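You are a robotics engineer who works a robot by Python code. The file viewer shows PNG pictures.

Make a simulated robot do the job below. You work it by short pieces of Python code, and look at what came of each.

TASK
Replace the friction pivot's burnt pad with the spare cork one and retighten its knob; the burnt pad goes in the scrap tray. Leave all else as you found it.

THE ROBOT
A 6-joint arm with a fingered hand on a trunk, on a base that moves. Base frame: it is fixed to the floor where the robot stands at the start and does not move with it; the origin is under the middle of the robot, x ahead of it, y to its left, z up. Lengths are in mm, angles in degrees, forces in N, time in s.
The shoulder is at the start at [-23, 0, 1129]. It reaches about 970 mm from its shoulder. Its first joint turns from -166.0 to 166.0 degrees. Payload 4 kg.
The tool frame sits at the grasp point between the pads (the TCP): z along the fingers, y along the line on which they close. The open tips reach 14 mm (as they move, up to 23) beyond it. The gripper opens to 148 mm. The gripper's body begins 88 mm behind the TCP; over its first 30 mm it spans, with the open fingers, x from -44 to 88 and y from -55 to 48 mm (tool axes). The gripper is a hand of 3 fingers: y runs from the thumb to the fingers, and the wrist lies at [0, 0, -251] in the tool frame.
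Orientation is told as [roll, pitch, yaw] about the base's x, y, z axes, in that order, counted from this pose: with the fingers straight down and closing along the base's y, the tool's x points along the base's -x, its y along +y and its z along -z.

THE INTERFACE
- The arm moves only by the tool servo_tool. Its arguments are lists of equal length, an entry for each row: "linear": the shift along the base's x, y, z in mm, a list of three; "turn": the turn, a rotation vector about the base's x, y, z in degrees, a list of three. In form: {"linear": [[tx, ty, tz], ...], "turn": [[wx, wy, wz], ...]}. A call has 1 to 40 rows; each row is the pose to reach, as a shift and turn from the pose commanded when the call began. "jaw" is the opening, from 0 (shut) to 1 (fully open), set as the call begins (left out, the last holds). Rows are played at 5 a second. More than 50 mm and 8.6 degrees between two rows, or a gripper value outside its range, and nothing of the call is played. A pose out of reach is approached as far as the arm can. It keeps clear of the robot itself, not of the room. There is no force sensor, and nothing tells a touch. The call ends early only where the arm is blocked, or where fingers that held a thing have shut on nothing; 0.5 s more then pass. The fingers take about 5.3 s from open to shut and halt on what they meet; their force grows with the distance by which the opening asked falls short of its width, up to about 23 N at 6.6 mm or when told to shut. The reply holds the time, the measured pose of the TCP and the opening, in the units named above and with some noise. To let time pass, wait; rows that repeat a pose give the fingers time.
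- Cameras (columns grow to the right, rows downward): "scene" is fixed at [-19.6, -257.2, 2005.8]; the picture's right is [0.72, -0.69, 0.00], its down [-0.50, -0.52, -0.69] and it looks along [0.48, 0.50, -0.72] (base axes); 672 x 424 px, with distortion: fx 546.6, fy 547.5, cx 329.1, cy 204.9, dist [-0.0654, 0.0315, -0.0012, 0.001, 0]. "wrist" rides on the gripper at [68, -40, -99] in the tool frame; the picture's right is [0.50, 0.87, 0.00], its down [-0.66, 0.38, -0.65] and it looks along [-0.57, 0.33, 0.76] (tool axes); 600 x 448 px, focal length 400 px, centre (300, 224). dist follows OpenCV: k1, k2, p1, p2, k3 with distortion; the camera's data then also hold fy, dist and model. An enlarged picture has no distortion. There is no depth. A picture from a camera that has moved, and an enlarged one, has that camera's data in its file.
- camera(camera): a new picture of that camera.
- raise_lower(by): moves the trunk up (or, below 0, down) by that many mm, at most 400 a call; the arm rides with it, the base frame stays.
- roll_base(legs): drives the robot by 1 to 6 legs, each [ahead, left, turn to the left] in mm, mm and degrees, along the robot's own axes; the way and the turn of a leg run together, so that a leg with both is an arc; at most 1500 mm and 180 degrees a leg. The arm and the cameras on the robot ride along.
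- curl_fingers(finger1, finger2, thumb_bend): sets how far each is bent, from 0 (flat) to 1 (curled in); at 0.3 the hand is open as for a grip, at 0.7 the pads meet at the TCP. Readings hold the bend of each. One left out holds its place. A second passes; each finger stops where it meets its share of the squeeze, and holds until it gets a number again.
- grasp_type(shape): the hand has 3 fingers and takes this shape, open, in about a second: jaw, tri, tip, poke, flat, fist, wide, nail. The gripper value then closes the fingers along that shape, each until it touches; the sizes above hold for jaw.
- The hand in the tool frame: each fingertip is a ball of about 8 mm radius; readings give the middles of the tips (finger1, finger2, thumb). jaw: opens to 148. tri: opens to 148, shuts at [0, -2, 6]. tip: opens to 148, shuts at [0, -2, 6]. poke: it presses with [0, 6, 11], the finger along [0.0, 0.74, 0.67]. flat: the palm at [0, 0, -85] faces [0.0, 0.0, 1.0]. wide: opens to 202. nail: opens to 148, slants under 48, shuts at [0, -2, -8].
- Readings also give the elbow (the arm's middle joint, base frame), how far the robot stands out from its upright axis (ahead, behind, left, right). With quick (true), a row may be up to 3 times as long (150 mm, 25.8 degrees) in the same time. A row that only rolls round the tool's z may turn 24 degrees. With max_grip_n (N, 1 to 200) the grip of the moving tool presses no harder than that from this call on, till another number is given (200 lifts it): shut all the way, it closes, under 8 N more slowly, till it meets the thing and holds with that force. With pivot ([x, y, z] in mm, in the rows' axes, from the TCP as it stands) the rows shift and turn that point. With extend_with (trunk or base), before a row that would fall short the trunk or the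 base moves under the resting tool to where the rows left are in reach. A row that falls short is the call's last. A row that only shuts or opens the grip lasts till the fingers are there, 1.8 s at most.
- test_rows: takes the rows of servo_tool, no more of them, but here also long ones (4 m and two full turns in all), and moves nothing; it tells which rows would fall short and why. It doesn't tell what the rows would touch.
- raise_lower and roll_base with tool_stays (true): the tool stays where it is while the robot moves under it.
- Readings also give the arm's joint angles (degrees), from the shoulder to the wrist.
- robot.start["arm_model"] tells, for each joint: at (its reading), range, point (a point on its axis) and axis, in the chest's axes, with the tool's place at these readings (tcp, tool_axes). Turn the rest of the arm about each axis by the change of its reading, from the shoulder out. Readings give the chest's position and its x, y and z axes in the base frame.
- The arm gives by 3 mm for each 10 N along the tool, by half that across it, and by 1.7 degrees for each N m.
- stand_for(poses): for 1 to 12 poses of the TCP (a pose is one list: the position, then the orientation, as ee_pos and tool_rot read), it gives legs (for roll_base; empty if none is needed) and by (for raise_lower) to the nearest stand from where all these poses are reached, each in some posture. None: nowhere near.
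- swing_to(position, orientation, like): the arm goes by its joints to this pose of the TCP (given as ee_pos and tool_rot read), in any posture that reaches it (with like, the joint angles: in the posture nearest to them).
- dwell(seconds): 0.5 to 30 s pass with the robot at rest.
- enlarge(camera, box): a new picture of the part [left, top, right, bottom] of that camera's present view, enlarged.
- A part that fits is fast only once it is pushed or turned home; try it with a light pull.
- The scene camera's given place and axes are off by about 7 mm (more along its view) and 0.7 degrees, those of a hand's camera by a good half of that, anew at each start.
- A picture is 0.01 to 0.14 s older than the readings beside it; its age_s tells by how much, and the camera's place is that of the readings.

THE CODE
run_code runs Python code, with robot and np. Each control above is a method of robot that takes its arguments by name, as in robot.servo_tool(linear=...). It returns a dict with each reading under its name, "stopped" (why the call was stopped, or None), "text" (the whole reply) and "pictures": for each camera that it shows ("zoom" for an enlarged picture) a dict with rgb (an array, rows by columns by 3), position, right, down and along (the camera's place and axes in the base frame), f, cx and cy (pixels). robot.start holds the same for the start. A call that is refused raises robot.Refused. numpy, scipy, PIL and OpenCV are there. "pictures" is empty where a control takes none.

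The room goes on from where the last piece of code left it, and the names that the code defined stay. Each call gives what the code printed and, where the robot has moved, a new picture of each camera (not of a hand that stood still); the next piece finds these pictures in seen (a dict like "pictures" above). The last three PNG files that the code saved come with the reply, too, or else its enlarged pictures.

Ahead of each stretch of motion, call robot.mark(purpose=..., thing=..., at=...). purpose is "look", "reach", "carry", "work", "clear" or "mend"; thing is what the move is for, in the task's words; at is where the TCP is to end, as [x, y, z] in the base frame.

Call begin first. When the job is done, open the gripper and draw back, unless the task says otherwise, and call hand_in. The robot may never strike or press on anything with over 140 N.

Request:
begin()

```text
The code runs in /workdir/runs/start0.
t: 0.0
ee_pos: [342.6, -42.2, 1160.2]
tool_rot: [0.0, 0.0, 0.0]
gripper_width: 148.1
shape: jaw
bend: [0.3, 0.3, 0.3]
fingertips: [[70.9, 40.5, 5.7], [-70.6, 40.2, 5.3], [0.4, -82.2, 6.2]]
joint angles: [7.3, -8.0, 0.0, 112.4, 1.0, 68.2, -97.7]
elbow: [13.3, 2.7, 1504.3]
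trunk travel left (down, up): [-278.0, 39.0]
robot x, y, heading: [-1.1, -4.6, -0.2]
stands out: [426.0, 276.0, 337.0, 260.0]
chest position: [-52.5, 1.1, 1132.4]
chest axes: [[0.9916, 0.0, -0.129], [0.0, 1.0, 0.0], [0.129, 0.0, 0.9916]]
at 0 s; pictures: scene, wrist
```

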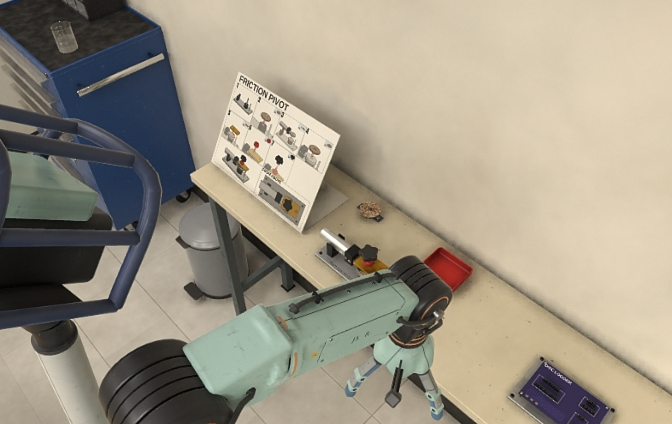

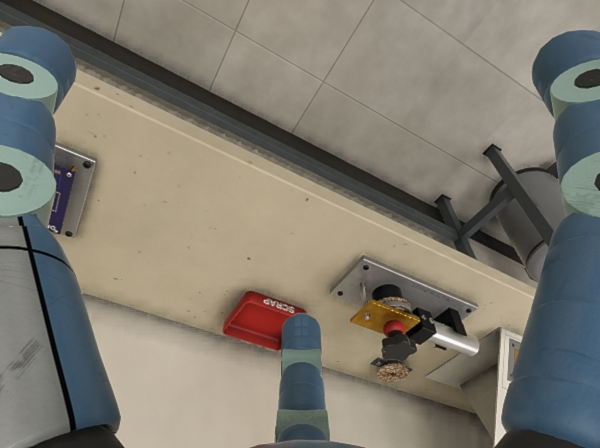

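```python
print(robot.start.keys())
print(robot.start['arm_model'])
for k,v in robot.start['pictures'].items():
    print(k,{a:b for a,b in v.items() if a!='rgb'})
r=robot.enlarge(camera='scene',box=[200,65,350,240])
r=robot.enlarge(camera='scene',box=[305,190,425,290])
r=robot.enlarge(camera='wrist',box=[320,245,490,395])
```

```text
dict_keys(['stopped', 'text', 't', 'ee_pos', 'tool_rot', 'gripper_width', 'shape', 'bend', 'fingertips', 'joint angles', 'elbow', 'trunk travel left (down, up)', 'robot x, y, heading', 'stands out', 'chest position', 'chest axes', 'pictures', 'arm_model'])
{'at': [7.34, -8.0, 0.0, 112.43, 1.02, 68.22, -97.67], 'range': [[-164.0, 164.0], [-84.0, 118.0], [0.0, 0.0], [2.0, 147.0], [-164.0, 164.0], [-115.0, 115.0], [-172.0, 172.0]], 'point': [[30.0, 0.0, -167.5], [30.0, 0.0, 0.0], [14.5, 2.0, 111.2], [15.7, 1.8, 376.0], [131.3, -13.1, 385.3], [357.0, -42.1, 326.7], [366.1, -42.1, 257.3]], 'axis': [[0.0, 0.0, -1.0], [0.1278, 0.9918, 0.0], [0.0, 0.0, 0.0], [0.1278, 0.9918, 0.0], [0.9605, -0.1238, -0.2493], [0.1322, 0.9911, 0.0172], [0.129, 0.0, -0.9916]], 'slides': [False, False, False, False, False, False, False], 'tcp': [389.4, -42.1, 78.1], 'tool_axes': [[-0.9916, -0.0001, -0.129], [-0.0001, 1.0, 0.0], [0.129, 0.0, -0.9916]]}
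scene {'position': array([ -19.6, -257.2, 2005.8]), 'right': array([ 0.7207, -0.6932,  0.    ]), 'down': array([-0.5018, -0.5217, -0.6899]), 'along': array([ 0.4783,  0.4972, -0.7239]), 'f': 546.6, 'cx': 329.1, 'cy': 204.9, 'fy': 547.5, 'dist': array([-0.0654,  0.0315, -0.0012,  0.001 ,  0.    ]), 'model': 'radial', 'age_s': 0.042}
wrist {'position': array([ 273.4,  -82.5, 1258.4]), 'right': array([-0.4998,  0.8662,  0.0009]), 'down': array([0.6549, 0.3772, 0.655 ]), 'along': array([ 0.567 ,  0.3279, -0.7557]), 'f': 400.5, 'cx': 300.0, 'cy': 224.0, 'age_s': 0.05}
at 0 s; pictures: 002_zoom.png, 003_zoom.png, 004_zoom.png
```

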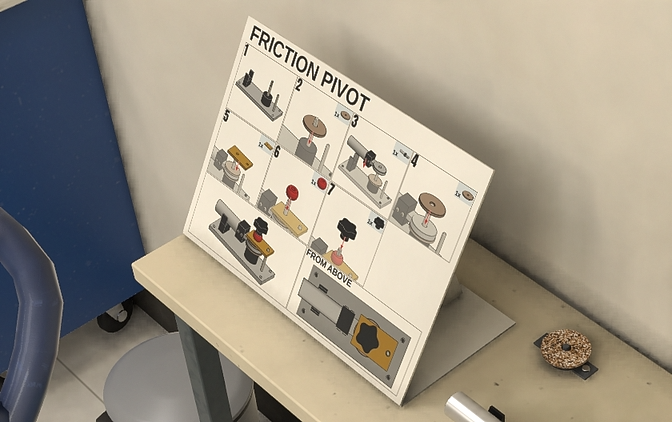

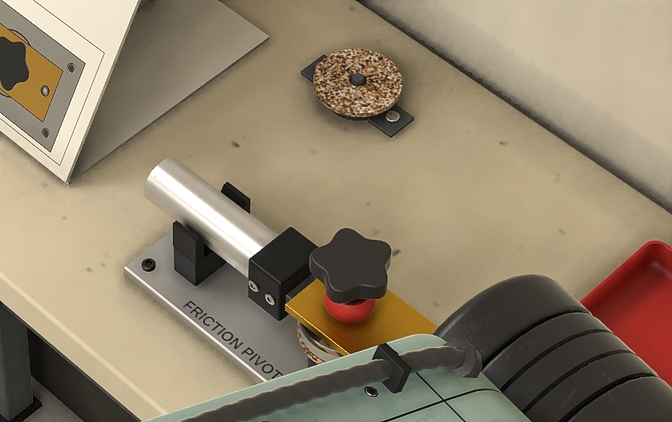

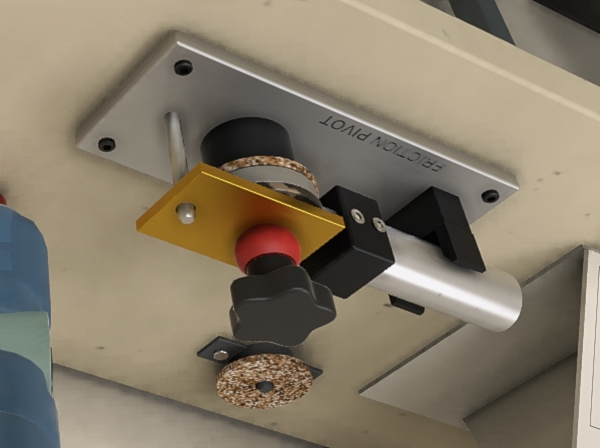

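```python
r=robot.enlarge(camera='scene',box=[222,75,302,155])
r=robot.enlarge(camera='scene',box=[255,115,335,195])
r=robot.enlarge(camera='wrist',box=[355,270,455,345])
```

```text
at 0 s; pictures: 005_zoom.png, 006_zoom.png, 007_zoom.png
```

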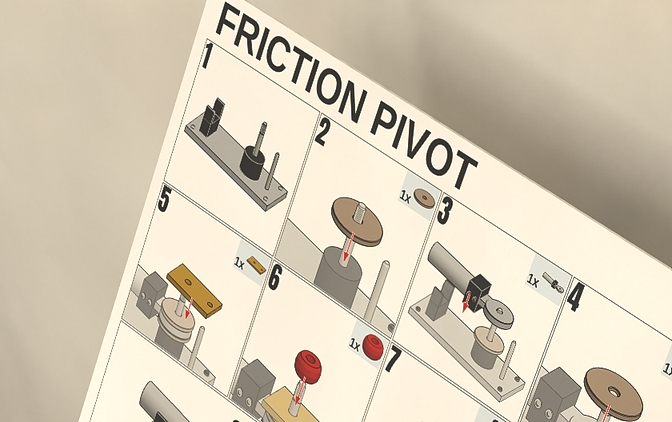

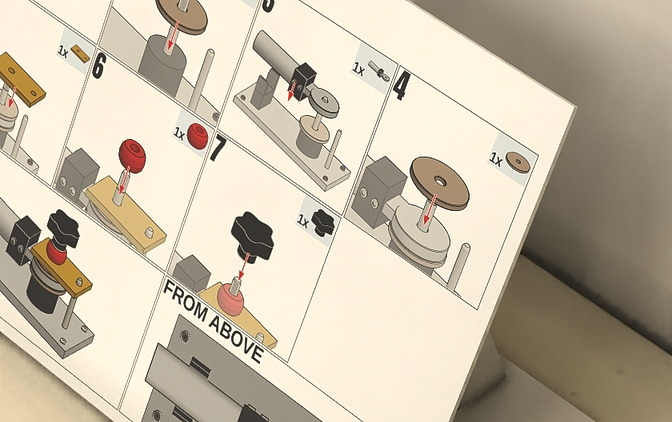

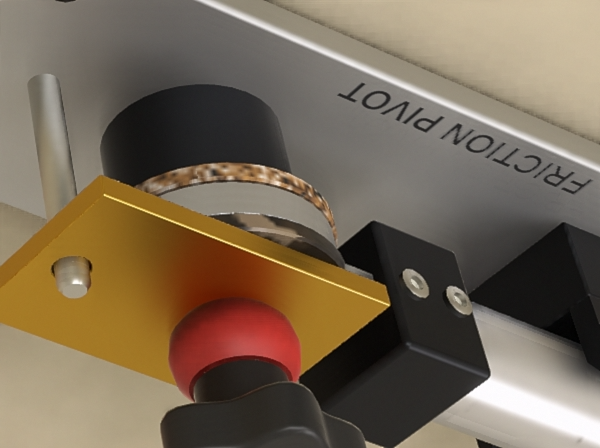

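```python
r=robot.enlarge(camera='scene',box=[210,115,290,195])
r=robot.enlarge(camera='scene',box=[245,160,325,235])
r=robot.enlarge(camera='wrist',box=[350,325,450,400])
```

```text
at 0 s; pictures: 008_zoom.png, 009_zoom.png, 010_zoom.png
```

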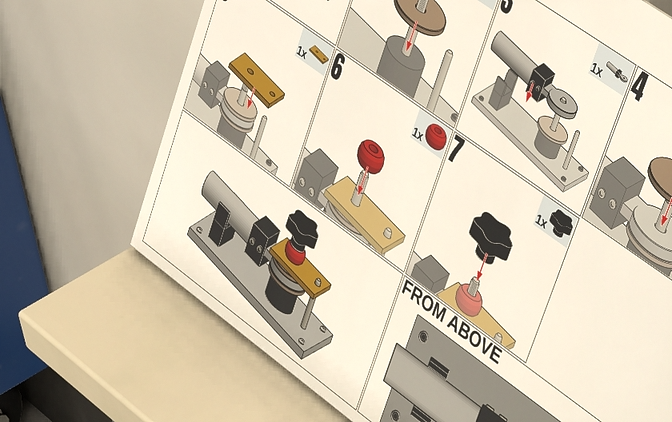

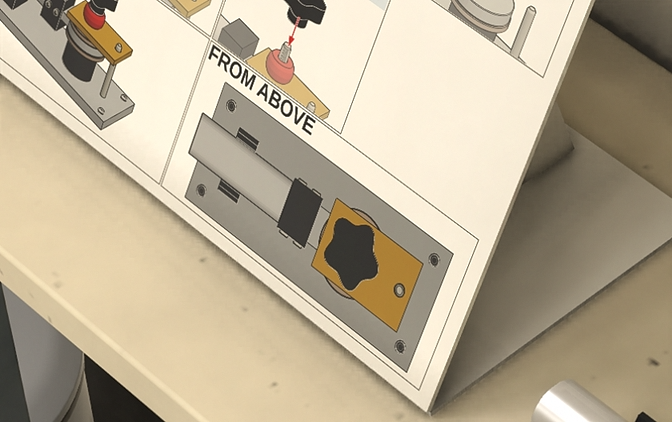

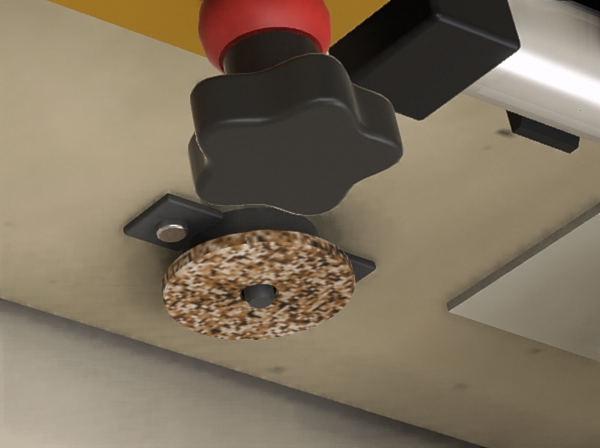

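```python
import cv2, json, os
from PIL import Image
from scipy.spatial.transform import Rotation as Rot
from scipy.optimize import least_squares
np.set_printoptions(precision=2,suppress=True,linewidth=150)
print(os.listdir('.'))
print(Image.open('003_zoom.png').info)
def ray(p,u,v):
    f=p['f']; fy=p.get('fy',f)
    if 'dist' in p and p['dist'] is not None and np.any(p['dist']):
        K=np.array([[f,0,p['cx']],[0,fy,p['cy']],[0,0,1]])
        x,y=cv2.undistortPoints(np.array([[[u,v]]],float),K,np.array(p['dist']))[0,0]
    else:
        x=(u-p['cx'])/f; y=(v-p['cy'])/fy
    d=x*np.array(p['right'])+y*np.array(p['down'])+np.array(p['along'])
    return np.array(p['position'],float),d/np.linalg.norm(d)
def proj(p,X):
    X=np.atleast_2d(X)-np.array(p['position'])
    z=X@np.array(p['along']); x=X@np.array(p['right'])/z; y=X@np.array(p['down'])/z
    if 'dist' in p and p['dist'] is not None and np.any(p['dist']):
        k1,k2,p1,p2,k3=p['dist']; r2=x*x+y*y; s=1+k1*r2+k2*r2*r2+k3*r2**3
        x,y=x*s+2*p1*x*y+p2*(r2+2*x*x), y*s+p1*(r2+2*y*y)+2*p2*x*y
    return np.c_[p['cx']+p['f']*x,p['cy']+p.get('fy',p['f'])*y]
def tri(obs):
    A=np.zeros((3,3));b=np.zeros(3);R=[]
    for p,u,v in obs:
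        o,d=ray(p,u,v);M=np.eye(3)-np.outer(d,d);A+=M;b+=M@o;R.append((o,M))
    X=np.linalg.solve(A,b)
    return X,[round(float(np.linalg.norm(M@(X-o))),2) for o,M in R]
def onz(p,u,v,z):
    o,d=ray(p,u,v);return o+d*(z-o[2])/d[2]
def zoom(cam,box):
    return robot.enlarge(camera=cam,box=[int(round(b)) for b in box])['pictures']['zoom']
S0=zoom('scene',[305,190,425,290]); W0=zoom('wrist',[320,245,490,395])
print({a:b for a,b in S0.items() if a!='rgb'});print({a:b for a,b in W0.items() if a!='rgb'})
for n,s,w in [('spare pin',(358,78),(264,387)),('holder screw',(393,117),(221,355)),('base screw',(148,264),(490,196)),('knob top',(351,258),(280,312)),('clamp scr1',(253,286),(380,225)),('clamp scr2',(269,299),(358,216)),('plate corner',(286,301),(346,226)),('base corner',(124,267),(520,186)),('placard foot',(269,37),(359,392))]:
    print(n,*tri([(S0,*s),(W0,*w)]))
```

```text
['now.json', '.link', '.new', '.mark', '.shown', 'printed.txt', 'pics']
Traceback (most recent call last):
  File "code4", line 8, in <module>
    print(Image.open('003_zoom.png').info)
          ~~~~~~~~~~^^^^^^^^^^^^^^^^
FileNotFoundError: [Errno 2] No such file or directory: '003_zoom.png'
at 0 s; pictures: none, as the robot has not moved
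```

```python
print(os.listdir('pics'))
def ray(p,u,v):
    f=p['f']; fy=p.get('fy',f)
    if 'dist' in p and p['dist'] is not None and np.any(p['dist']):
        K=np.array([[f,0,p['cx']],[0,fy,p['cy']],[0,0,1]])
        x,y=cv2.undistortPoints(np.array([[[u,v]]],float),K,np.array(p['dist']))[0,0]
    else:
        x=(u-p['cx'])/f; y=(v-p['cy'])/fy
    d=x*np.array(p['right'])+y*np.array(p['down'])+np.array(p['along'])
    return np.array(p['position'],float),d/np.linalg.norm(d)
def proj(p,X):
    X=np.atleast_2d(X)-np.array(p['position'])
    z=X@np.array(p['along']); x=X@np.array(p['right'])/z; y=X@np.array(p['down'])/z
    if 'dist' in p and p['dist'] is not None and np.any(p['dist']):
        k1,k2,p1,p2,k3=p['dist']; r2=x*x+y*y; s=1+k1*r2+k2*r2*r2+k3*r2**3
        x,y=x*s+2*p1*x*y+p2*(r2+2*x*x), y*s+p1*(r2+2*y*y)+2*p2*x*y
    return np.c_[p['cx']+p['f']*x,p['cy']+p.get('fy',p['f'])*y]
def tri(obs):
    A=np.zeros((3,3));b=np.zeros(3);R=[]
    for p,u,v in obs:
        o,d=ray(p,u,v);M=np.eye(3)-np.outer(d,d);A+=M;b+=M@o;R.append((o,M))
    X=np.linalg.solve(A,b)
    return X,[round(float(np.linalg.norm(M@(X-o))),2) for o,M in R]
def onz(p,u,v,z):
    o,d=ray(p,u,v);return o+d*(z-o[2])/d[2]
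def zoom(cam,box):
    return robot.enlarge(camera=cam,box=[int(round(b)) for b in box])['pictures']['zoom']
S0=zoom('scene',[305,190,425,290]); W0=zoom('wrist',[320,245,490,395])
print({a:b for a,b in S0.items() if a!='rgb'});print({a:b for a,b in W0.items() if a!='rgb'})
for n,s,w in [('spare pin',(358,78),(264,387)),('holder screw',(393,117),(221,355)),('base screw',(148,264),(490,196)),('knob top',(351,258),(280,312)),('clamp scr1',(253,286),(380,225)),('clamp scr2',(269,299),(358,216)),('plate corner',(286,301),(346,226)),('base corner',(124,267),(520,186)),('placard foot',(269,37),(359,392))]:
    print(n,*tri([(S0,*s),(W0,*w)]))
```

```text
['001_scene.png', '007_zoom.json', '004_zoom.png', '008_zoom.png', '000_scene.png', '003_zoom.json', '005_zoom.png', '002_zoom.json', '000_wrist.json', '000_scene.json', '001_wrist.json', '007_zoom.png', '010_zoom.json', '001_wrist.png', '008_zoom.json', '009_zoom.png', '000_wrist.png', '006_zoom.json', '006_zoom.png', '004_zoom.json', '010_zoom.png', '003_zoom.png', '009_zoom.json', '002_zoom.png', '005_zoom.json', '001_scene.json']
{'position': array([ -19.6, -257.2, 2005.8]), 'right': array([ 0.72, -0.69,  0.  ]), 'down': array([-0.5 , -0.52, -0.69]), 'along': array([ 0.48,  0.5 , -0.72]), 'f': 2305.0, 'cx': 183.9, 'cy': 62.5, 'age_s': 0.042}
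{'position': array([ 273.4,  -82.5, 1258.4]), 'right': array([-0.5 ,  0.87,  0.  ]), 'down': array([0.65, 0.38, 0.66]), 'along': array([ 0.57,  0.33, -0.76]), 'f': 1196.3, 'cx': -13.6, 'cy': -62.7, 'age_s': 0.05}
spare pin [807.44 431.79 868.04] [0.41, 0.41]
holder screw [806.5  398.39 855.89] [0.08, 0.08]
base screw [596.43 417.4  862.08] [1.15, 1.15]
knob top [638.56 286.82 949.55] [0.71, 0.71]
clamp scr1 [609.95 338.45 900.47] [1.21, 1.21]
clamp scr2 [610.87 325.45 899.06] [1.04, 1.04]
plate corner [608.94 311.06 911.83] [1.99, 1.99]
base corner [584.14 427.26 860.29] [1.75, 1.75]
placard foot [802.37 511.36 852.56] [0.1, 0.1]
at 0 s; pictures: 011_zoom.png, 012_zoom.png
```

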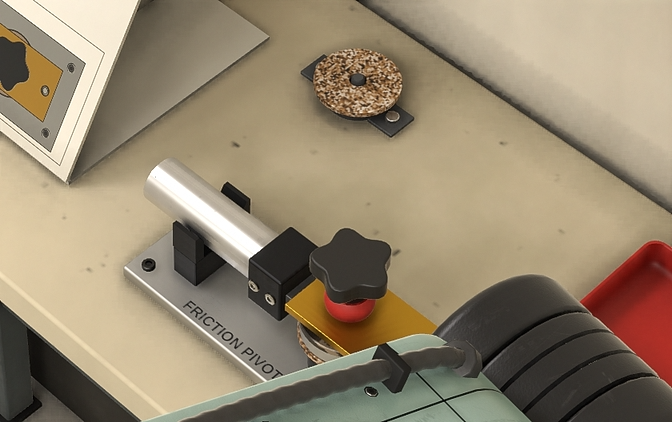

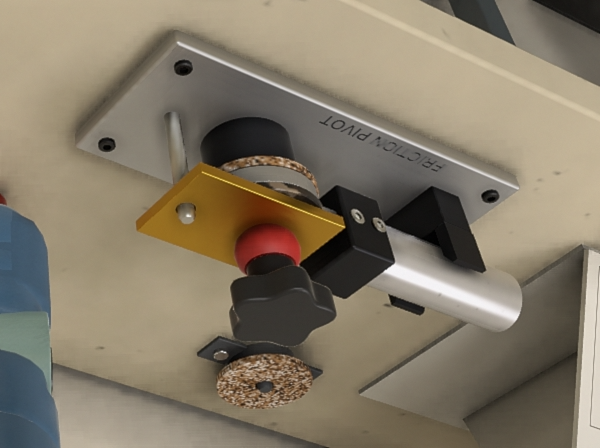

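```python
Sc=robot.start['pictures']['scene'];Wc=robot.start['pictures']['wrist']
for n,uv in [('table far left corner',(191,177)),('front edge',(319,284)),('front edge',(470,405)),('back edge',(400,208)),('back edge',(600,356)),('tray',(440,248)),('tray',(473,270)),('tray',(455,291)),('tray',(424,262)),('placard',(302,233)),('placard',(212,163)),('logger',(541,356)),('logger',(507,396))]:
    print(n,onz(Sc,*uv,851))
for n,uv in [('front edge',(100,88)),('front',(400,222)),('back',(100,300)),('back',(440,405)),('tray',(250,291)),('tray',(305,311)),('tray',(223,330)),('tray',(279,350))]:
    print(n,onz(Wc,*uv,851),onz(Wc,*uv,870))
for n,uv,z in [('base c',(176,39),860),('base c',(76,145),860),('scr',(183,67),862),('scr',(107,144),862),('scr',(490,196),862),('pl',(201,172),912),('pl',(137,230),912),('pl',(346,226),912),('pin',(186,217),918),('spare',(216,383),866),('spare',(314,380),866),('knob',(231,300),945),('knob',(336,310),945),('red',(236,252),922),('red',(301,250),922)]:
    print(n,onz(W0,*uv,z))
print(robot.start['text'])
P=[[638,287,940,0,0,0],[638,287,1000,0,0,0],[807,432,865,0,0,0],[807,432,920,0,0,0],[780,170,900,0,0,0]]
print(robot.stand_for(poses=P))
```

```text
table far left corner [518.64 916.43 851.  ]
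front edge [530.35 351.94 851.  ]
front edge [ 546.88 -111.94  851.  ]
back edge [883.2  384.21 851.  ]
back edge [ 861.6  -256.24  851.  ]
tray [848.66 210.08 851.  ]
tray [852.37 102.86 851.  ]
tray [764.66  95.37 851.  ]
tray [780.02 209.89 851.  ]
placard [614.23 510.5  851.  ]
placard [603.14 924.03 851.  ]
logger [ 762.13 -157.85  851.  ]
logger [ 622.32 -157.24  851.  ]
front edge [ 520.78 -179.4   851.  ] [ 509.24 -174.88  870.  ]
front [509.08 208.68 851.  ] [498.09 195.1  870.  ]
back [ 880.04 -103.83  851.  ] [ 851.75 -102.83  870.  ]
back [883.8  628.03 851.  ] [855.33 594.89 870.  ]
tray [739.25  95.82 851.  ] [717.53  87.51 870.  ]
tray [740.32 196.88 851.  ] [718.55 183.85 870.  ]
tray [858.38 100.18 851.  ] [831.1   91.66 870.  ]
tray [865.77 214.82 851.  ] [838.14 200.95 870.  ]
base c [582.76 200.56 860.  ]
base c [672.64 201.92 860.  ]
scr [595.29 213.49 862.  ]
scr [661.98 213.92 862.  ]
scr [595.22 417.53 862.  ]
pl [608.08 225.37 912.  ]
pl [659.94 225.44 912.  ]
pl [606.72 311.42 912.  ]
pin [633.19 234.28 918.  ]
spare [821.97 404.4  866.  ]
spare [787.72 456.46 866.  ]
knob [646.69 266.04 945.  ]
knob [628.63 314.55 945.  ]
red [639.67 268.12 922.  ]
red [622.75 294.22 922.  ]
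t: 0.0
ee_pos: [342.6, -42.2, 1160.2]
tool_rot: [0.0, 0.0, 0.0]
gripper_width: 148.1
shape: jaw
bend: [0.3, 0.3, 0.3]
fingertips: [[70.9, 40.5, 5.7], [-70.6, 40.2, 5.3], [0.4, -82.2, 6.2]]
joint angles: [7.3, -8.0, 0.0, 112.4, 1.0, 68.2, -97.7]
elbow: [13.3, 2.7, 1504.3]
trunk travel left (down, up): [-278.0, 39.0]
robot x, y, heading: [-1.1, -4.6, -0.2]
stands out: [426.0, 276.0, 337.0, 260.0]
chest position: [-52.5, 1.1, 1132.4]
chest axes: [[0.9916, 0.0, -0.129], [0.0, 1.0, 0.0], [0.129, 0.0, 0.9916]]
{'stopped': None, 'text': 'legs: [[300.0, 225.0, 0.0]]\nby: 0.0', 'legs': [[300.0, 225.0, 0.0]], 'by': 0.0, 'pictures': {}}
at 0 s; pictures: scene, wrist
```

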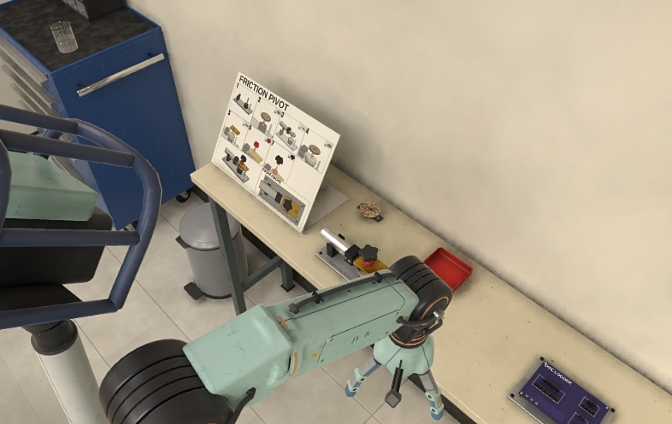

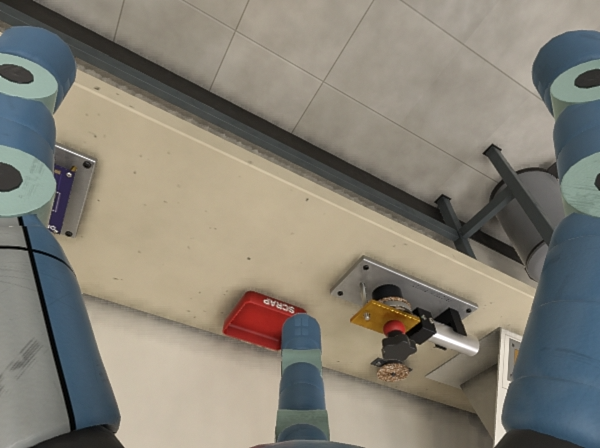

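```python
P=np.array([[638,287,940,0,0,0],[638,287,1020,0,0,0],[807,432,870,0,0,0],[807,432,960,0,0,0],[785,150,900,0,0,0],[620,100,870,0,0,0]],float)
for b in [(160,220),(180,220),(200,220),(180,280),(200,280),(220,250)]:
    Q=P.copy();Q[:,:2]-=b
    print(b,robot.stand_for(poses=Q.tolist())['text'])
```

```text
(160, 220) legs: [[150.0, 0.0, 0.0]]
by: 0.0
(180, 220) legs: [[150.0, 0.0, 0.0]]
by: 0.0
(200, 220) legs: [[75.0, 75.0, 0.0]]
by: 0.0
(180, 280) legs: [[150.0, 0.0, 0.0]]
by: 0.0
(200, 280) legs: [[75.0, 0.0, 0.0]]
by: 0.0
(220, 250) legs: [[75.0, 0.0, 0.0]]
by: 0.0
at 0 s; pictures: scene, wrist
```

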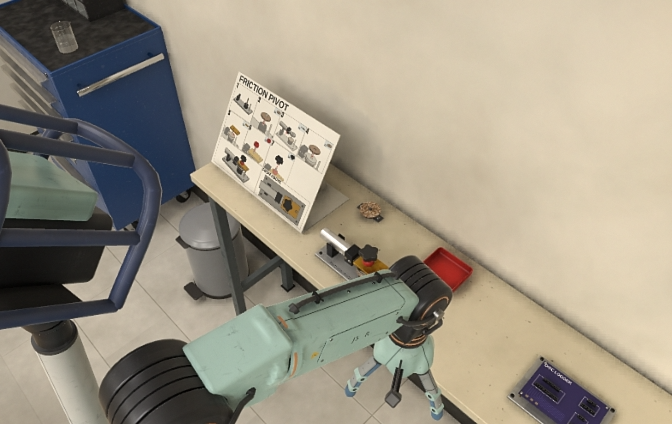

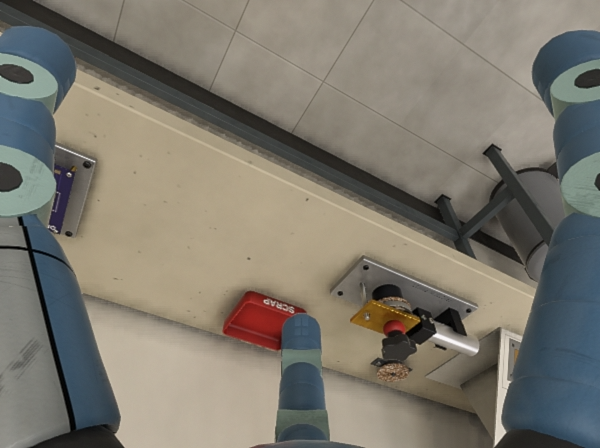

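```python
AM=robot.start['arm_model']
e0=np.array(robot.start['ee_pos'])
for d in [580,600,620,640,660,680,700]:
  for z in [870,950]:
    T=np.array([-23+d,0,z])
    r=robot.test_rows(linear=[(T-e0).tolist()],turn=[[0,0,0]])
    print(d,z,r['text'][:300].replace('\n',' | '))
```

```text
580 870 every row is in reach | fingertips at the last pose, as now bent (base frame): [[486.0, 41.0, 864.0], [628.0, 41.0, 864.0], [557.0, -82.0, 864.0]]
580 950 every row is in reach | fingertips at the last pose, as now bent (base frame): [[486.0, 41.0, 944.0], [628.0, 41.0, 944.0], [557.0, -82.0, 944.0]]
600 870 every row is in reach | fingertips at the last pose, as now bent (base frame): [[506.0, 41.0, 864.0], [648.0, 41.0, 864.0], [577.0, -82.0, 864.0]]
600 950 every row is in reach | fingertips at the last pose, as now bent (base frame): [[506.0, 41.0, 944.0], [648.0, 41.0, 944.0], [577.0, -82.0, 944.0]]
620 870 every row is in reach | fingertips at the last pose, as now bent (base frame): [[526.0, 41.0, 864.0], [668.0, 41.0, 864.0], [597.0, -82.0, 864.0]]
620 950 every row is in reach | fingertips at the last pose, as now bent (base frame): [[526.0, 41.0, 944.0], [668.0, 41.0, 944.0], [597.0, -82.0, 944.0]]
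640 870 every row is in reach | fingertips at the last pose, as now bent (base frame): [[546.0, 41.0, 864.0], [688.0, 41.0, 864.0], [617.0, -82.0, 864.0]]
640 950 every row is in reach | fingertips at the last pose, as now bent (base frame): [[546.0, 41.0, 944.0], [688.0, 41.0, 944.0], [617.0, -82.0, 944.0]]
660 870 every row is in reach | fingertips at the last pose, as now bent (base frame): [[566.0, 41.0, 864.0], [708.0, 41.0, 864.0], [637.0, -82.0, 864.0]]
660 950 every row is in reach | fingertips at the last pose, as now bent (base frame): [[566.0, 41.0, 944.0], [708.0, 41.0, 944.0], [637.0, -82.0, 944.0]]
680 870 every row is in reach | fingertips at the last pose, as now bent (base frame): [[586.0, 41.0, 864.0], [728.0, 41.0, 864.0], [657.0, -82.0, 864.0]]
680 950 every row is in reach | fingertips at the last pose, as now bent (base frame): [[586.0, 41.0, 944.0], [728.0, 41.0, 944.0], [657.0, -82.0, 944.0]]
700 870 every row is in reach | fingertips at the last pose, as now bent (base frame): [[606.0, 41.0, 864.0], [748.0, 41.0, 864.0], [677.0, -82.0, 864.0]]
700 950 every row is in reach | fingertips at the last pose, as now bent (base frame): [[606.0, 41.0, 944.0], [748.0, 41.0, 944.0], [677.0, -82.0, 944.0]]
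at 0 s; pictures: scene, wrist
```

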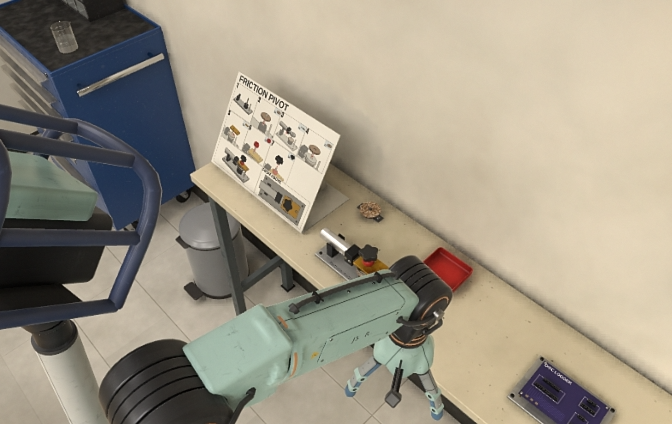

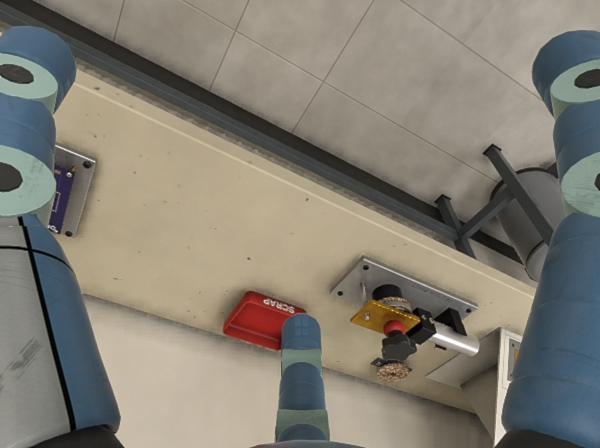

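```python
robot.mark(purpose='reach',thing="friction pivot's knob",at=[533,228,1160])
r=robot.roll_base(legs=[[190,270,0]])
print(r['text'])
for k,v in r['pictures'].items():
    print(k,{a:b for a,b in v.items() if a!='rgb'})
```

```text
t: 3.3
ee_pos: [530.3, 228.7, 1159.0]
tool_rot: [0.0, 0.0, 0.1]
gripper_width: 148.1
shape: jaw
bend: [0.3, 0.3, 0.3]
fingertips: [[70.9, 40.5, 5.7], [-70.6, 40.2, 5.3], [0.4, -82.2, 6.2]]
joint angles: [7.3, -8.0, 0.0, 112.4, 1.0, 68.2, -97.7]
elbow: [196.4, 273.8, 1503.0]
trunk travel left (down, up): [-278.0, 39.0]
robot x, y, heading: [188.0, 267.4, -0.0]
stands out: [426.0, 276.0, 338.0, 260.0]
chest position: [134.0, 269.4, 1132.8]
chest axes: [[0.9916, 0.0017, -0.1292], [-0.0017, 1.0, -0.0001], [0.1292, 0.0003, 0.9916]]
at 3 s; pictures: scene, wrist
```

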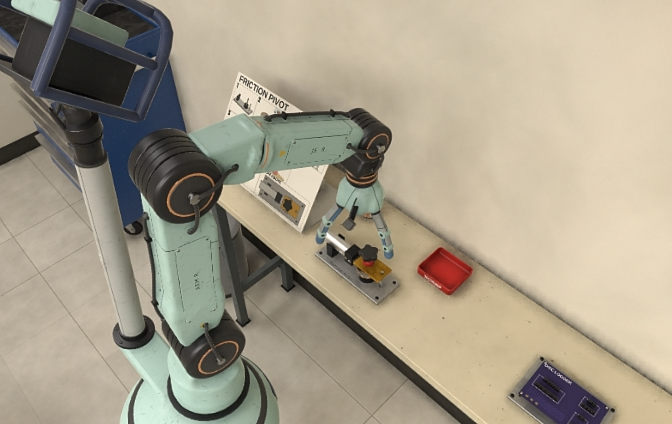

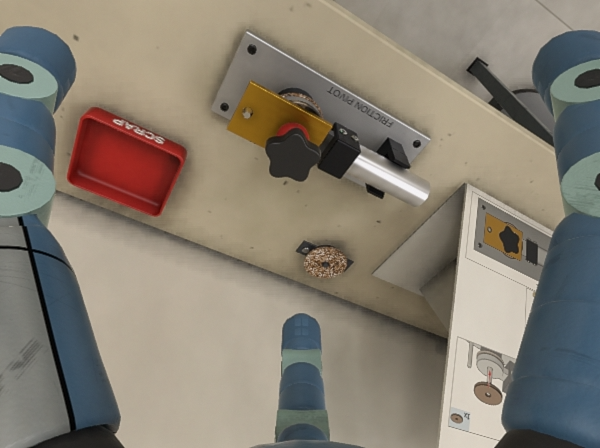

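```python
R1=r
S1=zoom('scene',[312,225,412,310]); W1=zoom('wrist',[200,20,440,215]); W1b=zoom('wrist',[220,75,360,190])
print({a:b for a,b in W1.items() if a!='rgb'})
```

```text
{'position': array([ 461.8,  188.9, 1258.3]), 'right': array([-0.5 ,  0.86, -0.  ]), 'down': array([0.65, 0.38, 0.65]), 'along': array([ 0.57,  0.33, -0.76]), 'f': 920.2, 'cx': 254.1, 'cy': 468.7, 'age_s': 0.042}
at 3 s; pictures: 039_zoom.png, 040_zoom.png, 041_zoom.png
```

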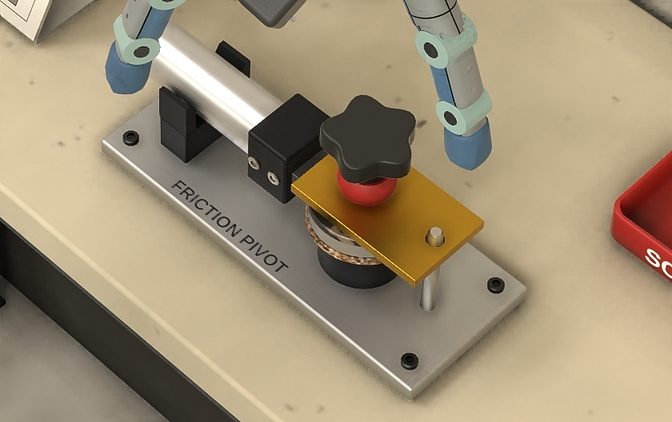

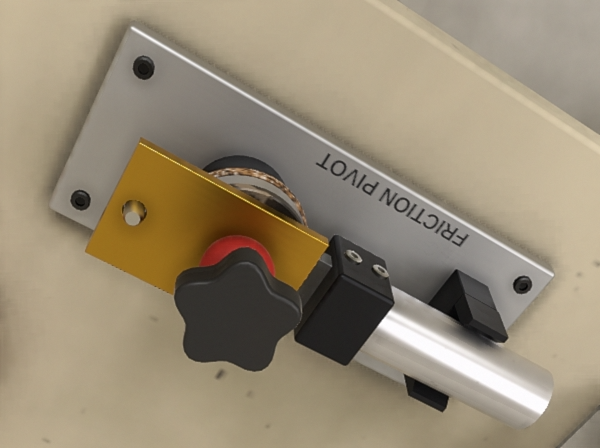

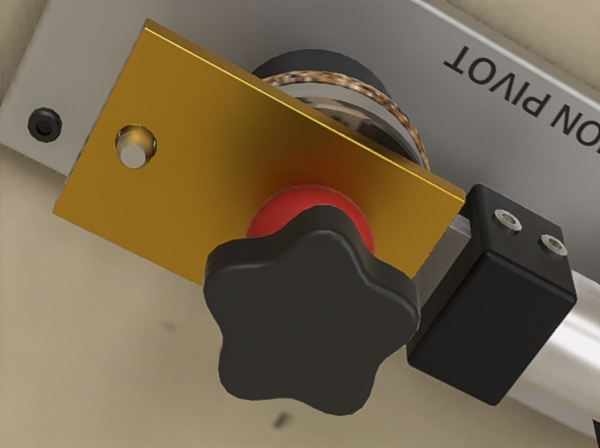

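```python
W1c=zoom('wrist',[280,222,380,297]); S1h=zoom('scene',[300,170,410,270]); W1t=zoom('wrist',[50,95,210,225])
```

```text
at 3 s; pictures: 042_zoom.png, 043_zoom.png, 044_zoom.png
```

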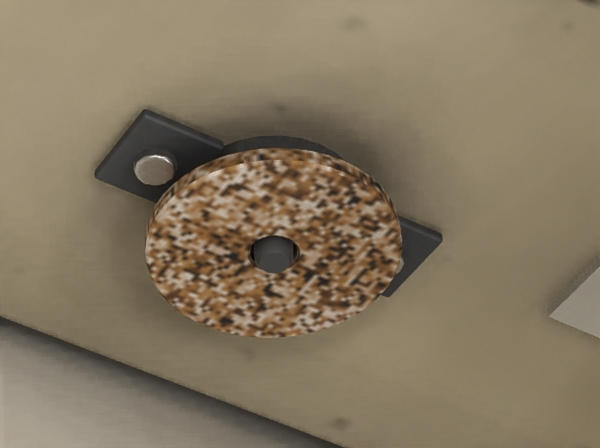

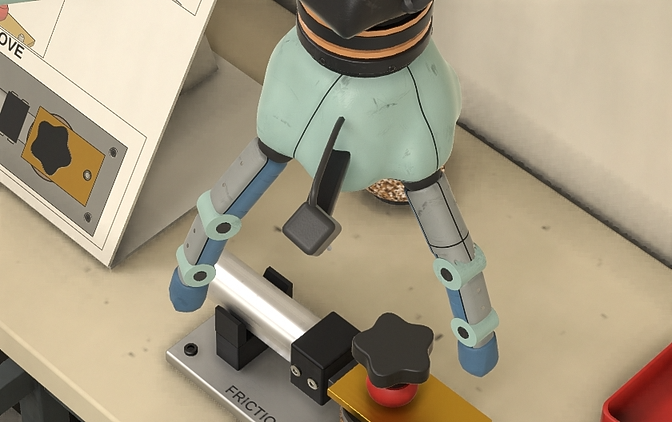

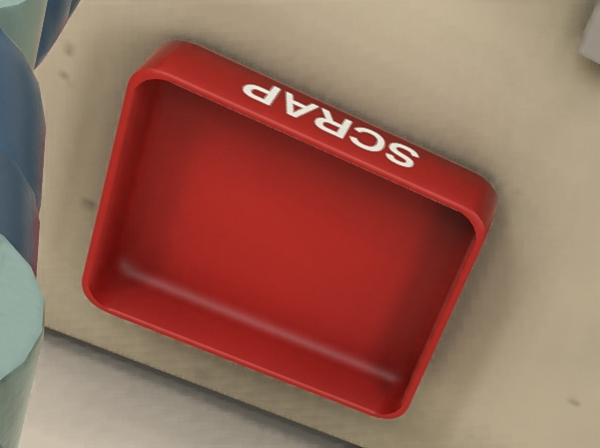

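```python
OBS={
'sA':[(W0,183,67),(W1,143.5,67.5),(S1,409,360)],
'sB':[(W0,107,144),(W1,80.5,200),(S1,496,284.5)],
'sC':[(W0,490,196),(W1,522.5,285),(S1,131,137)],
'pin':[(W0,186,218),(W1b,132.5,155.5),(S1,436,231.5)],
'pA':[(W0,201,172),(W1b,146,27),(S1,416,279)],
'pB':[(W0,137,230),(W1b,53,212),(S1,485,222)],
'pC':[(W0,346,226),(W1b,465,200),(S1,291,182)],
'c1':[(W0,380,225),(W1b,553.5,245),(S1,253,163)],
'c2':[(W0,358,216),(W1b,507.5,220),(S1,272.5,178)],
'spin':[(W0,264,388),(W1c,274,259),(S0,358,78)],
'hscr':[(W0,221,355),(W1c,154,170),(S0,393,117)],
'knob':[(W0,280,317),(W1b,309,323),(S1,368,132)],
}
for k,o in OBS.items(): print(k,*tri(o),'| wrist only',*tri(o[:2]))
```

```text
sA [592.37 210.9  868.56] [2.24, 2.51, 4.44] | wrist only [590.91 210.24 866.66] [0.6, 0.6]
sB [659.17 211.82 867.  ] [1.68, 2.81, 4.35] | wrist only [656.92 210.69 866.53] [0.56, 0.56]
sC [591.15 411.16 868.39] [1.12, 2.25, 3.14] | wrist only [589.35 409.71 868.56] [0.71, 0.71]
pin [626.52 228.73 926.41] [1.42, 2.91, 4.08] | wrist only [624.33 227.42 926.09] [0.84, 0.84]
pA [600.17 218.43 922.13] [1.71, 3.17, 4.49] | wrist only [598.1  217.54 921.18] [1.06, 1.06]
pB [652.1  219.13 920.36] [1.07, 2.86, 3.83] | wrist only [649.5  217.95 920.59] [0.73, 0.73]
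pC [599.24 302.11 921.87] [1.57, 2.85, 4.29] | wrist only [596.85 300.54 921.75] [0.52, 0.52]
c1 [603.87 332.7  906.82] [1.02, 2.27, 3.12] | wrist only [601.98 331.32 907.01] [0.64, 0.64]
c2 [604.25 319.04 906.34] [1.14, 2.38, 3.34] | wrist only [602.32 317.68 906.4 ] [0.65, 0.65]
spin [803.48 428.51 870.7 ] [1.13, 2.58, 1.87] | wrist only [798.15 423.8  874.65] [1.29, 1.29]
hscr [802.74 395.41 858.15] [0.42, 2.4, 2.03] | wrist only [797.77 391.64 861.64] [0.84, 0.84]
knob [625.43 275.27 963.25] [1.32, 3.55, 4.13] | wrist only [622.49 272.76 964.01] [1.39, 1.39]
at 3 s; pictures: none, as the robot has not moved
```

```python
for i in range(3):
    r=robot.camera(camera='wrist')
    p=r['pictures']['wrist'];print(r.keys(),p['position'],np.round(p['right'],5).tolist(),np.round(p['along'],5).tolist())
print(open('now.json').read()[:1500])
```

```text
dict_keys(['stopped', 'text', 'taken', 'pictures']) [ 461.8  188.9 1258.3] [-0.5029, 0.8644, -0.0019] [0.5662, 0.3278, -0.7563]
dict_keys(['stopped', 'text', 'taken', 'pictures']) [ 461.8  188.9 1258.3] [-0.5029, 0.8644, -0.0019] [0.5662, 0.3278, -0.7563]
dict_keys(['stopped', 'text', 'taken', 'pictures']) [ 461.8  188.9 1258.3] [-0.5029, 0.8644, -0.0019] [0.5662, 0.3278, -0.7563]
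{"scene": "pics/038_scene", "wrist": "pics/038_wrist"}
at 3 s; pictures: none, as the robot has not moved
```

```python
CMD={'p':np.array([530.3,228.7,1159.3]),'yaw':0.15}
LAST={}
def brief(r):
    print('t',r['t'],'pos',r['ee_pos'],'rot',r['tool_rot'],'w',r['gripper_width'],'j6',r['joint angles'][-1],'stopped',r['stopped'],'| cmd',CMD['p'],round(CMD['yaw'],1))
    print('   tips',r['fingertips'],'bend',r['bend'])
def play(rows,jaw=None,quiet=False,**kw):
    # rows: absolute [x,y,z,yaw]
    rows=np.array(rows,float)
    lin=(rows[:,:3]-CMD['p']).tolist(); turn=[[0,0,float(y-CMD['yaw'])] for y in rows[:,3]]
    if jaw is not None: kw['jaw']=float(jaw)
    r=robot.servo_tool(linear=lin,turn=turn,**kw)
    CMD['p']=rows[-1,:3].copy();CMD['yaw']=float(rows[-1,3]);LAST['r']=r
    if not quiet: brief(r)
    if r['stopped']: print('STOPPED:',r['text'])
    return r
def line(p,yaw=None,step=30,dyaw=8.3,start=None):
    a=np.r_[CMD['p'],CMD['yaw']] if start is None else np.array(start,float)
    b=np.r_[p,a[3] if yaw is None else yaw]
    n=max(1,int(np.ceil(max(np.linalg.norm(b[:3]-a[:3])/step,abs(b[3]-a[3])/dyaw))))
    return [a+(b-a)*(i+1)/n for i in range(n)]
PT={k:tri(o[:2])[0] for k,o in OBS.items()}
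def zoomat(cam,pic,X,w):
    u,v=proj(pic,X)[0];H,Wd=pic['rgb'].shape[:2];h=w*H/Wd
    l=min(max(u-w/2,0),Wd-w);t=min(max(v-h/2,0),H-h)
    return zoom(cam,[l,t,l+w,t+h])
rows=line([623,273,1010],-245)
print(robot.test_rows(linear=[(q[:3]-CMD['p']).tolist() for q in rows],turn=[[0,0,q[3]-CMD['yaw']] for q in rows])['text'])
robot.mark(purpose='reach',thing="friction pivot's knob",at=[623,273,968])
r=play(line([580,252,1080],-125))
W2=r['pictures']['wrist']
```

```text
every row is in reach
fingertips at the last pose, as now bent (base frame): [[616.0, 192.0, 1005.0], [556.0, 321.0, 1005.0], [698.0, 308.0, 1005.0]]
t 6.9 pos [581.3, 252.8, 1080.5] rot [-0.2, -0.2, -125.1] w 148.1 j6 32.3 stopped None | cmd [ 580.  252. 1080.] -125.0
   tips [[70.9, 40.5, 5.7], [-70.6, 40.2, 5.3], [0.4, -82.2, 6.2]] bend [0.3, 0.3, 0.3]
Traceback (most recent call last):
  File "code14", line 31, in <module>
    W2=r['pictures']['wrist']
       ~~~~~~~~~~~~~^^^^^^^^^
KeyError: 'wrist'
at 7 s; pictures: scene, wrist
```

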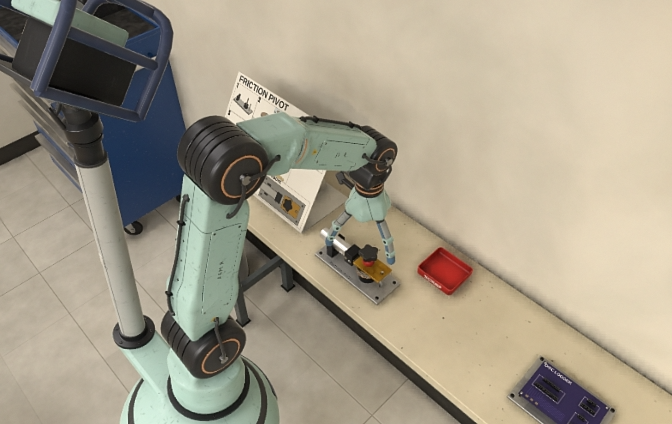

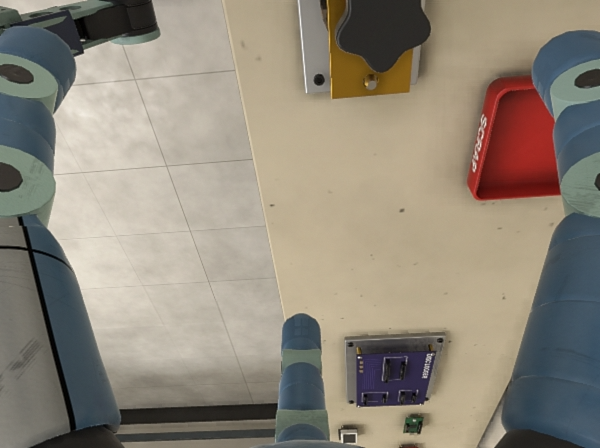

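```python
W2f=seen['wrist'];print(W2f['position'])
W2=zoom('wrist',[290,0,440,112])
r=play(line([623,273,1012],-245),jaw=0.6)
W3f=robot.camera(camera='wrist')['pictures']['wrist']
W3=zoomat('wrist',W3f,[623,265,935],330)
```

```text
[ 586.8  331.7 1179.5]
t 10.5 pos [623.9, 273.1, 1011.6] rot [0.0, -0.1, 115.0] w 90.3 j6 155.4 stopped None | cmd [ 623.  273. 1012.] -245.0
   tips [[44.6, 26.8, 6.5], [-44.8, 26.3, 5.7], [-0.2, -53.4, 6.2]] bend [0.46, 0.46, 0.46]
at 10 s; pictures: scene, wrist, 051_zoom.png, 054_zoom.png
```

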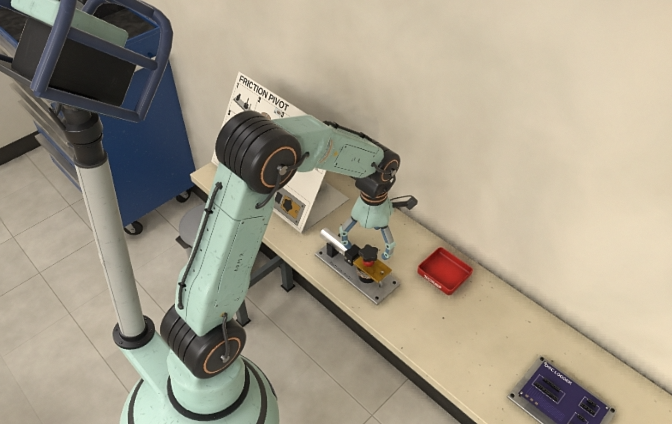

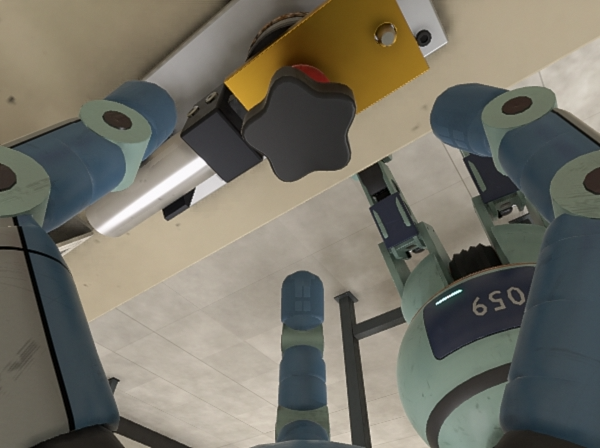

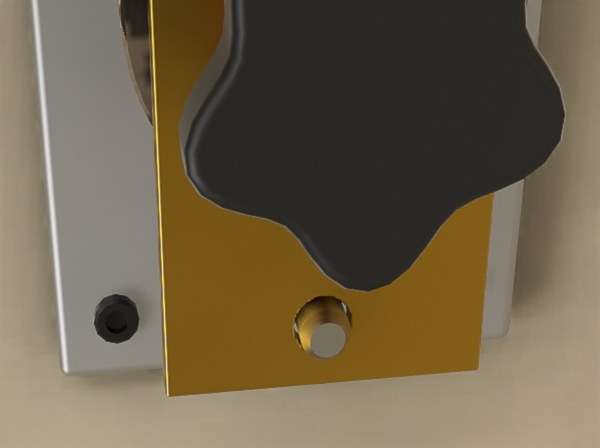

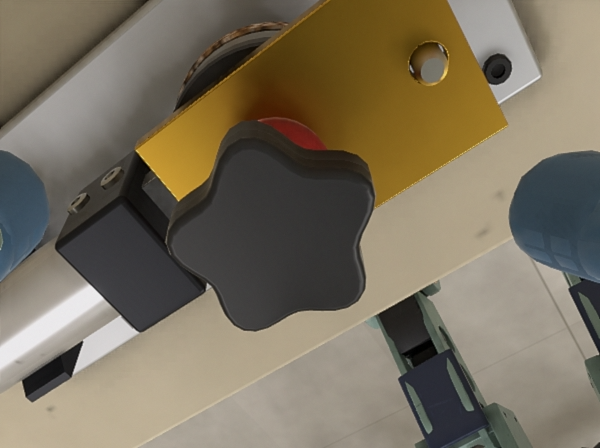

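```python
OBS['sA']+=[(W2,116,320),(W3,497.5,70)]
OBS['pin']+=[(W2,328,340),(W3,432.5,70)]
OBS['pA']+=[(W2,167,396),(W3,507,125)]
OBS['pB']+=[(W2,478,370)]
OBS['pD']=[(W3,135,151)]
OBS.pop('knob');OBS.pop('pD')
OBS['bA']=[(W0,176,39),(W1,132,27),(W2,63,373),(W3,541,77),(S1,411,392)]
def isw(p): return p['position'][2]<1900
def key(p): return tuple(np.round(p['position'],1))
def corr(p,x,ex=None):
    M=np.c_[p['right'],p['down'],p['along']]
    U,_,Vt=np.linalg.svd(M);M=U@Vt
    q=dict(p);pos=np.array(p['position'])+M@x[:3];M2=M@Rot.from_rotvec(np.radians(x[3:6])).as_matrix()
    if ex is not None:
        pos=pos+ex[:3];M2=Rot.from_rotvec(np.radians(ex[3:])).as_matrix()@M2
    q.update(position=pos,right=M2[:,0],down=M2[:,1],along=M2[:,2]);return q
CAL={'w':np.zeros(6),'s':np.zeros(6),'v':{}}
def C(p): return corr(p,CAL['w'],CAL['v'].get(key(p))) if isw(p) else corr(p,CAL['s'])
def BA(sp=0.4,sr=0.08,verbose=True):
    names=list(OBS);views=sorted({key(p) for o in OBS.values() for p,_,_ in o if isw(p)})
    x0=np.r_[CAL['w'],CAL['s'],np.zeros(6*len(views)),np.concatenate([tri(OBS[n])[0] for n in names])]
    nv=12+6*len(views)
    def res(x):
        out=[x[:3]/3,x[3:6]/0.4,x[6:9]/7,x[9:12]/0.7]
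        E=x[12:nv].reshape(-1,6);out+=[(E[:,:3]/sp).ravel(),(E[:,3:]/sr).ravel()]
        cache={}
        for i,n in enumerate(names):
            X=x[nv+3*i:nv+3*i+3]
            for p,u,v in OBS[n]:
                if id(p) not in cache: cache[id(p)]=corr(p,x[:6],E[views.index(key(p))]) if isw(p) else corr(p,x[6:12])
                out.append((proj(cache[id(p)],X)[0]-[u,v])/1.0)
        return np.concatenate(out)
    s=least_squares(res,x0,loss='soft_l1');x=s.x
    sd=np.sqrt(np.diag(np.linalg.inv(s.jac.T@s.jac)))
    CAL['w']=x[:6];CAL['s']=x[6:12];CAL['v']={k:x[12+6*i:18+6*i] for i,k in enumerate(views)}
    print('cost',s.cost,'wrist',x[:6],sd[:6],'\nscene',x[6:12])
    if verbose:
        for k in views: print(k,CAL['v'][k])
    for i,n in enumerate(names):
        PT[n]=x[nv+3*i:nv+3*i+3]
        if verbose: print(n,PT[n],sd[nv+3*i:nv+3*i+3],[round(float(np.linalg.norm(proj(C(p),PT[n])[0]-[u,v])),1) for p,u,v in OBS[n]])
BA()
def ortho(p,z,c,half=40,s=6):
    n=int(2*half*s);g=(np.arange(n)-n/2)/s
    X=np.stack([c[0]-g[:,None]+0*g[None,:],c[1]-g[None,:]+0*g[:,None],np.full((n,n),z)],-1)
    uv=proj(p,X.reshape(-1,3)).reshape(n,n,2).astype(np.float32)
    im=cv2.remap(np.ascontiguousarray(p['rgb']).astype(np.uint8),uv[...,0],uv[...,1],cv2.INTER_CUBIC)
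    return im
```

```text
cost 13.452753934062056 wrist [-0.72  0.41 -0.18  0.14  0.2  -0.14] [0.72 2.02 2.25 0.13 0.12 0.16] 
scene [-0.73 10.16 -2.59  0.19 -0.07  0.29]
(np.float64(273.4), np.float64(-82.5), np.float64(1258.4)) [0.04 0.08 0.01 0.02 0.   0.02]
(np.float64(461.8), np.float64(188.9), np.float64(1258.3)) [-0.13  0.    0.14  0.    0.03 -0.02]
(np.float64(586.8), np.float64(331.7), np.float64(1179.5)) [-0.03 -0.11 -0.13 -0.02  0.01  0.01]
(np.float64(687.1), np.float64(228.3), np.float64(1110.9)) [ 0.13  0.04 -0.01  0.01 -0.03 -0.  ]
sA [589.5  210.68 866.61] [0.41 0.43 3.46] [0.2, 0.7, 1.1, 0.4, 0.7]
sB [655.25 211.15 866.79] [0.88 0.68 3.61] [0.5, 0.3, 0.3]
sC [587.42 410.45 867.96] [0.99 1.33 3.93] [0.1, 0.2, 0.2]
pin [622.52 227.79 926.55] [0.4  0.4  3.32] [0.7, 0.2, 0.3, 0.3, 0.5]
pA [596.85 218.   920.59] [0.39 0.4  3.31] [1.3, 0.8, 1.4, 0.6, 0.9]
pB [648.31 218.23 920.44] [0.5  0.49 3.37] [0.9, 1.0, 1.3, 0.9]
pC [595.32 300.78 921.85] [0.7  0.68 3.62] [0.9, 0.4, 1.5]
c1 [600.29 331.77 906.59] [0.74 0.8  3.66] [0.3, 0.5, 1.1]
c2 [600.65 318.09 906.08] [0.71 0.73 3.63] [0.3, 0.5, 0.9]
spin [794.62 424.38 874.76] [2.34 1.88 4.47] [1.4, 0.3, 0.1]
hscr [794.78 392.15 861.68] [1.95 1.51 4.23] [0.1, 0.2, 0.8]
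bA [578.25 199.48 863.23] [0.44 0.45 3.46] [1.1, 2.0, 0.3, 0.7, 0.7]
at 10 s; pictures: none, as the robot has not moved
```

```python
def toolR(rot):
    return Rot.from_euler('xyz',rot,degrees=True).as_matrix()@np.diag([-1,1,-1])
Mt=np.c_[[0.5,0.8660254,0],[-0.654654,0.377964,-0.654654],[-0.566947,0.327327,0.755929]]
def toolpose(p):
    M=np.c_[p['right'],p['down'],p['along']];R=M@Mt.T
    return np.array(p['position'])-R@np.array([68.4,-39.5,-99.1]),R
for p in [Wc,W1,W2f,W3f]:
    t,R=toolpose(p);print(t,Rot.from_matrix(R@np.diag([-1,1,-1])).as_euler('xyz',degrees=True))
def drawball(im,p,X,rad,col=(0,255,0)):
    d=X-p['position'];L=np.linalg.norm(d);d=d/L;a=np.cross(d,[0.3,0.2,1]);a/=np.linalg.norm(a);b=np.cross(d,a)
    th=np.linspace(0,2*np.pi,60);rr=rad/np.sqrt(1-(rad/L)**2)
    uv=proj(p,X+rr*(np.outer(np.cos(th),a)+np.outer(np.sin(th),b)))
    cv2.polylines(im,[np.round(uv*16).astype(np.int32)],True,col,1,cv2.LINE_AA,4)
def drawcirc(im,p,X,rad,col=(0,255,0)):
    th=np.linspace(0,2*np.pi,72)
    uv=proj(p,np.array(X)+rad*np.c_[np.cos(th),np.sin(th),0*th])
    cv2.polylines(im,[np.round(uv*16).astype(np.int32)],True,col,1,cv2.LINE_AA,4)
def img(p): return np.ascontiguousarray(p['rgb']).astype(np.uint8).copy()
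t,R=toolpose(W3f);tips=t+np.array(r['fingertips'])@R.T
S3=zoom('scene',[320,210,420,280])
a=img(W3f);b=img(S3)
for X in tips: drawball(a,C(W3f),X,8);drawball(b,C(S3),X,8)
Image.fromarray(a).save('a.png');Image.fromarray(b).save('b.png')
Image.fromarray(np.vstack([np.hstack([ortho(C(p),963,[622,275]) for p in (W1b,W2)]),np.hstack([ortho(C(p),963,[622,275]) for p in (W3,S1)])])).save('c.png')
```

```text
[ 341.81  -42.92 1159.33] [ 0.05  0.01 -0.02]
[ 530.11  228.44 1159.16] [-0.11 -0.03  0.19]
[ 579.29  253.14 1080.36] [  -0.28   -0.12 -125.09]
[ 622.53  273.84 1011.82] [ -0.01  -0.02 114.82]
at 10 s; pictures: a.png, b.png, c.png
```

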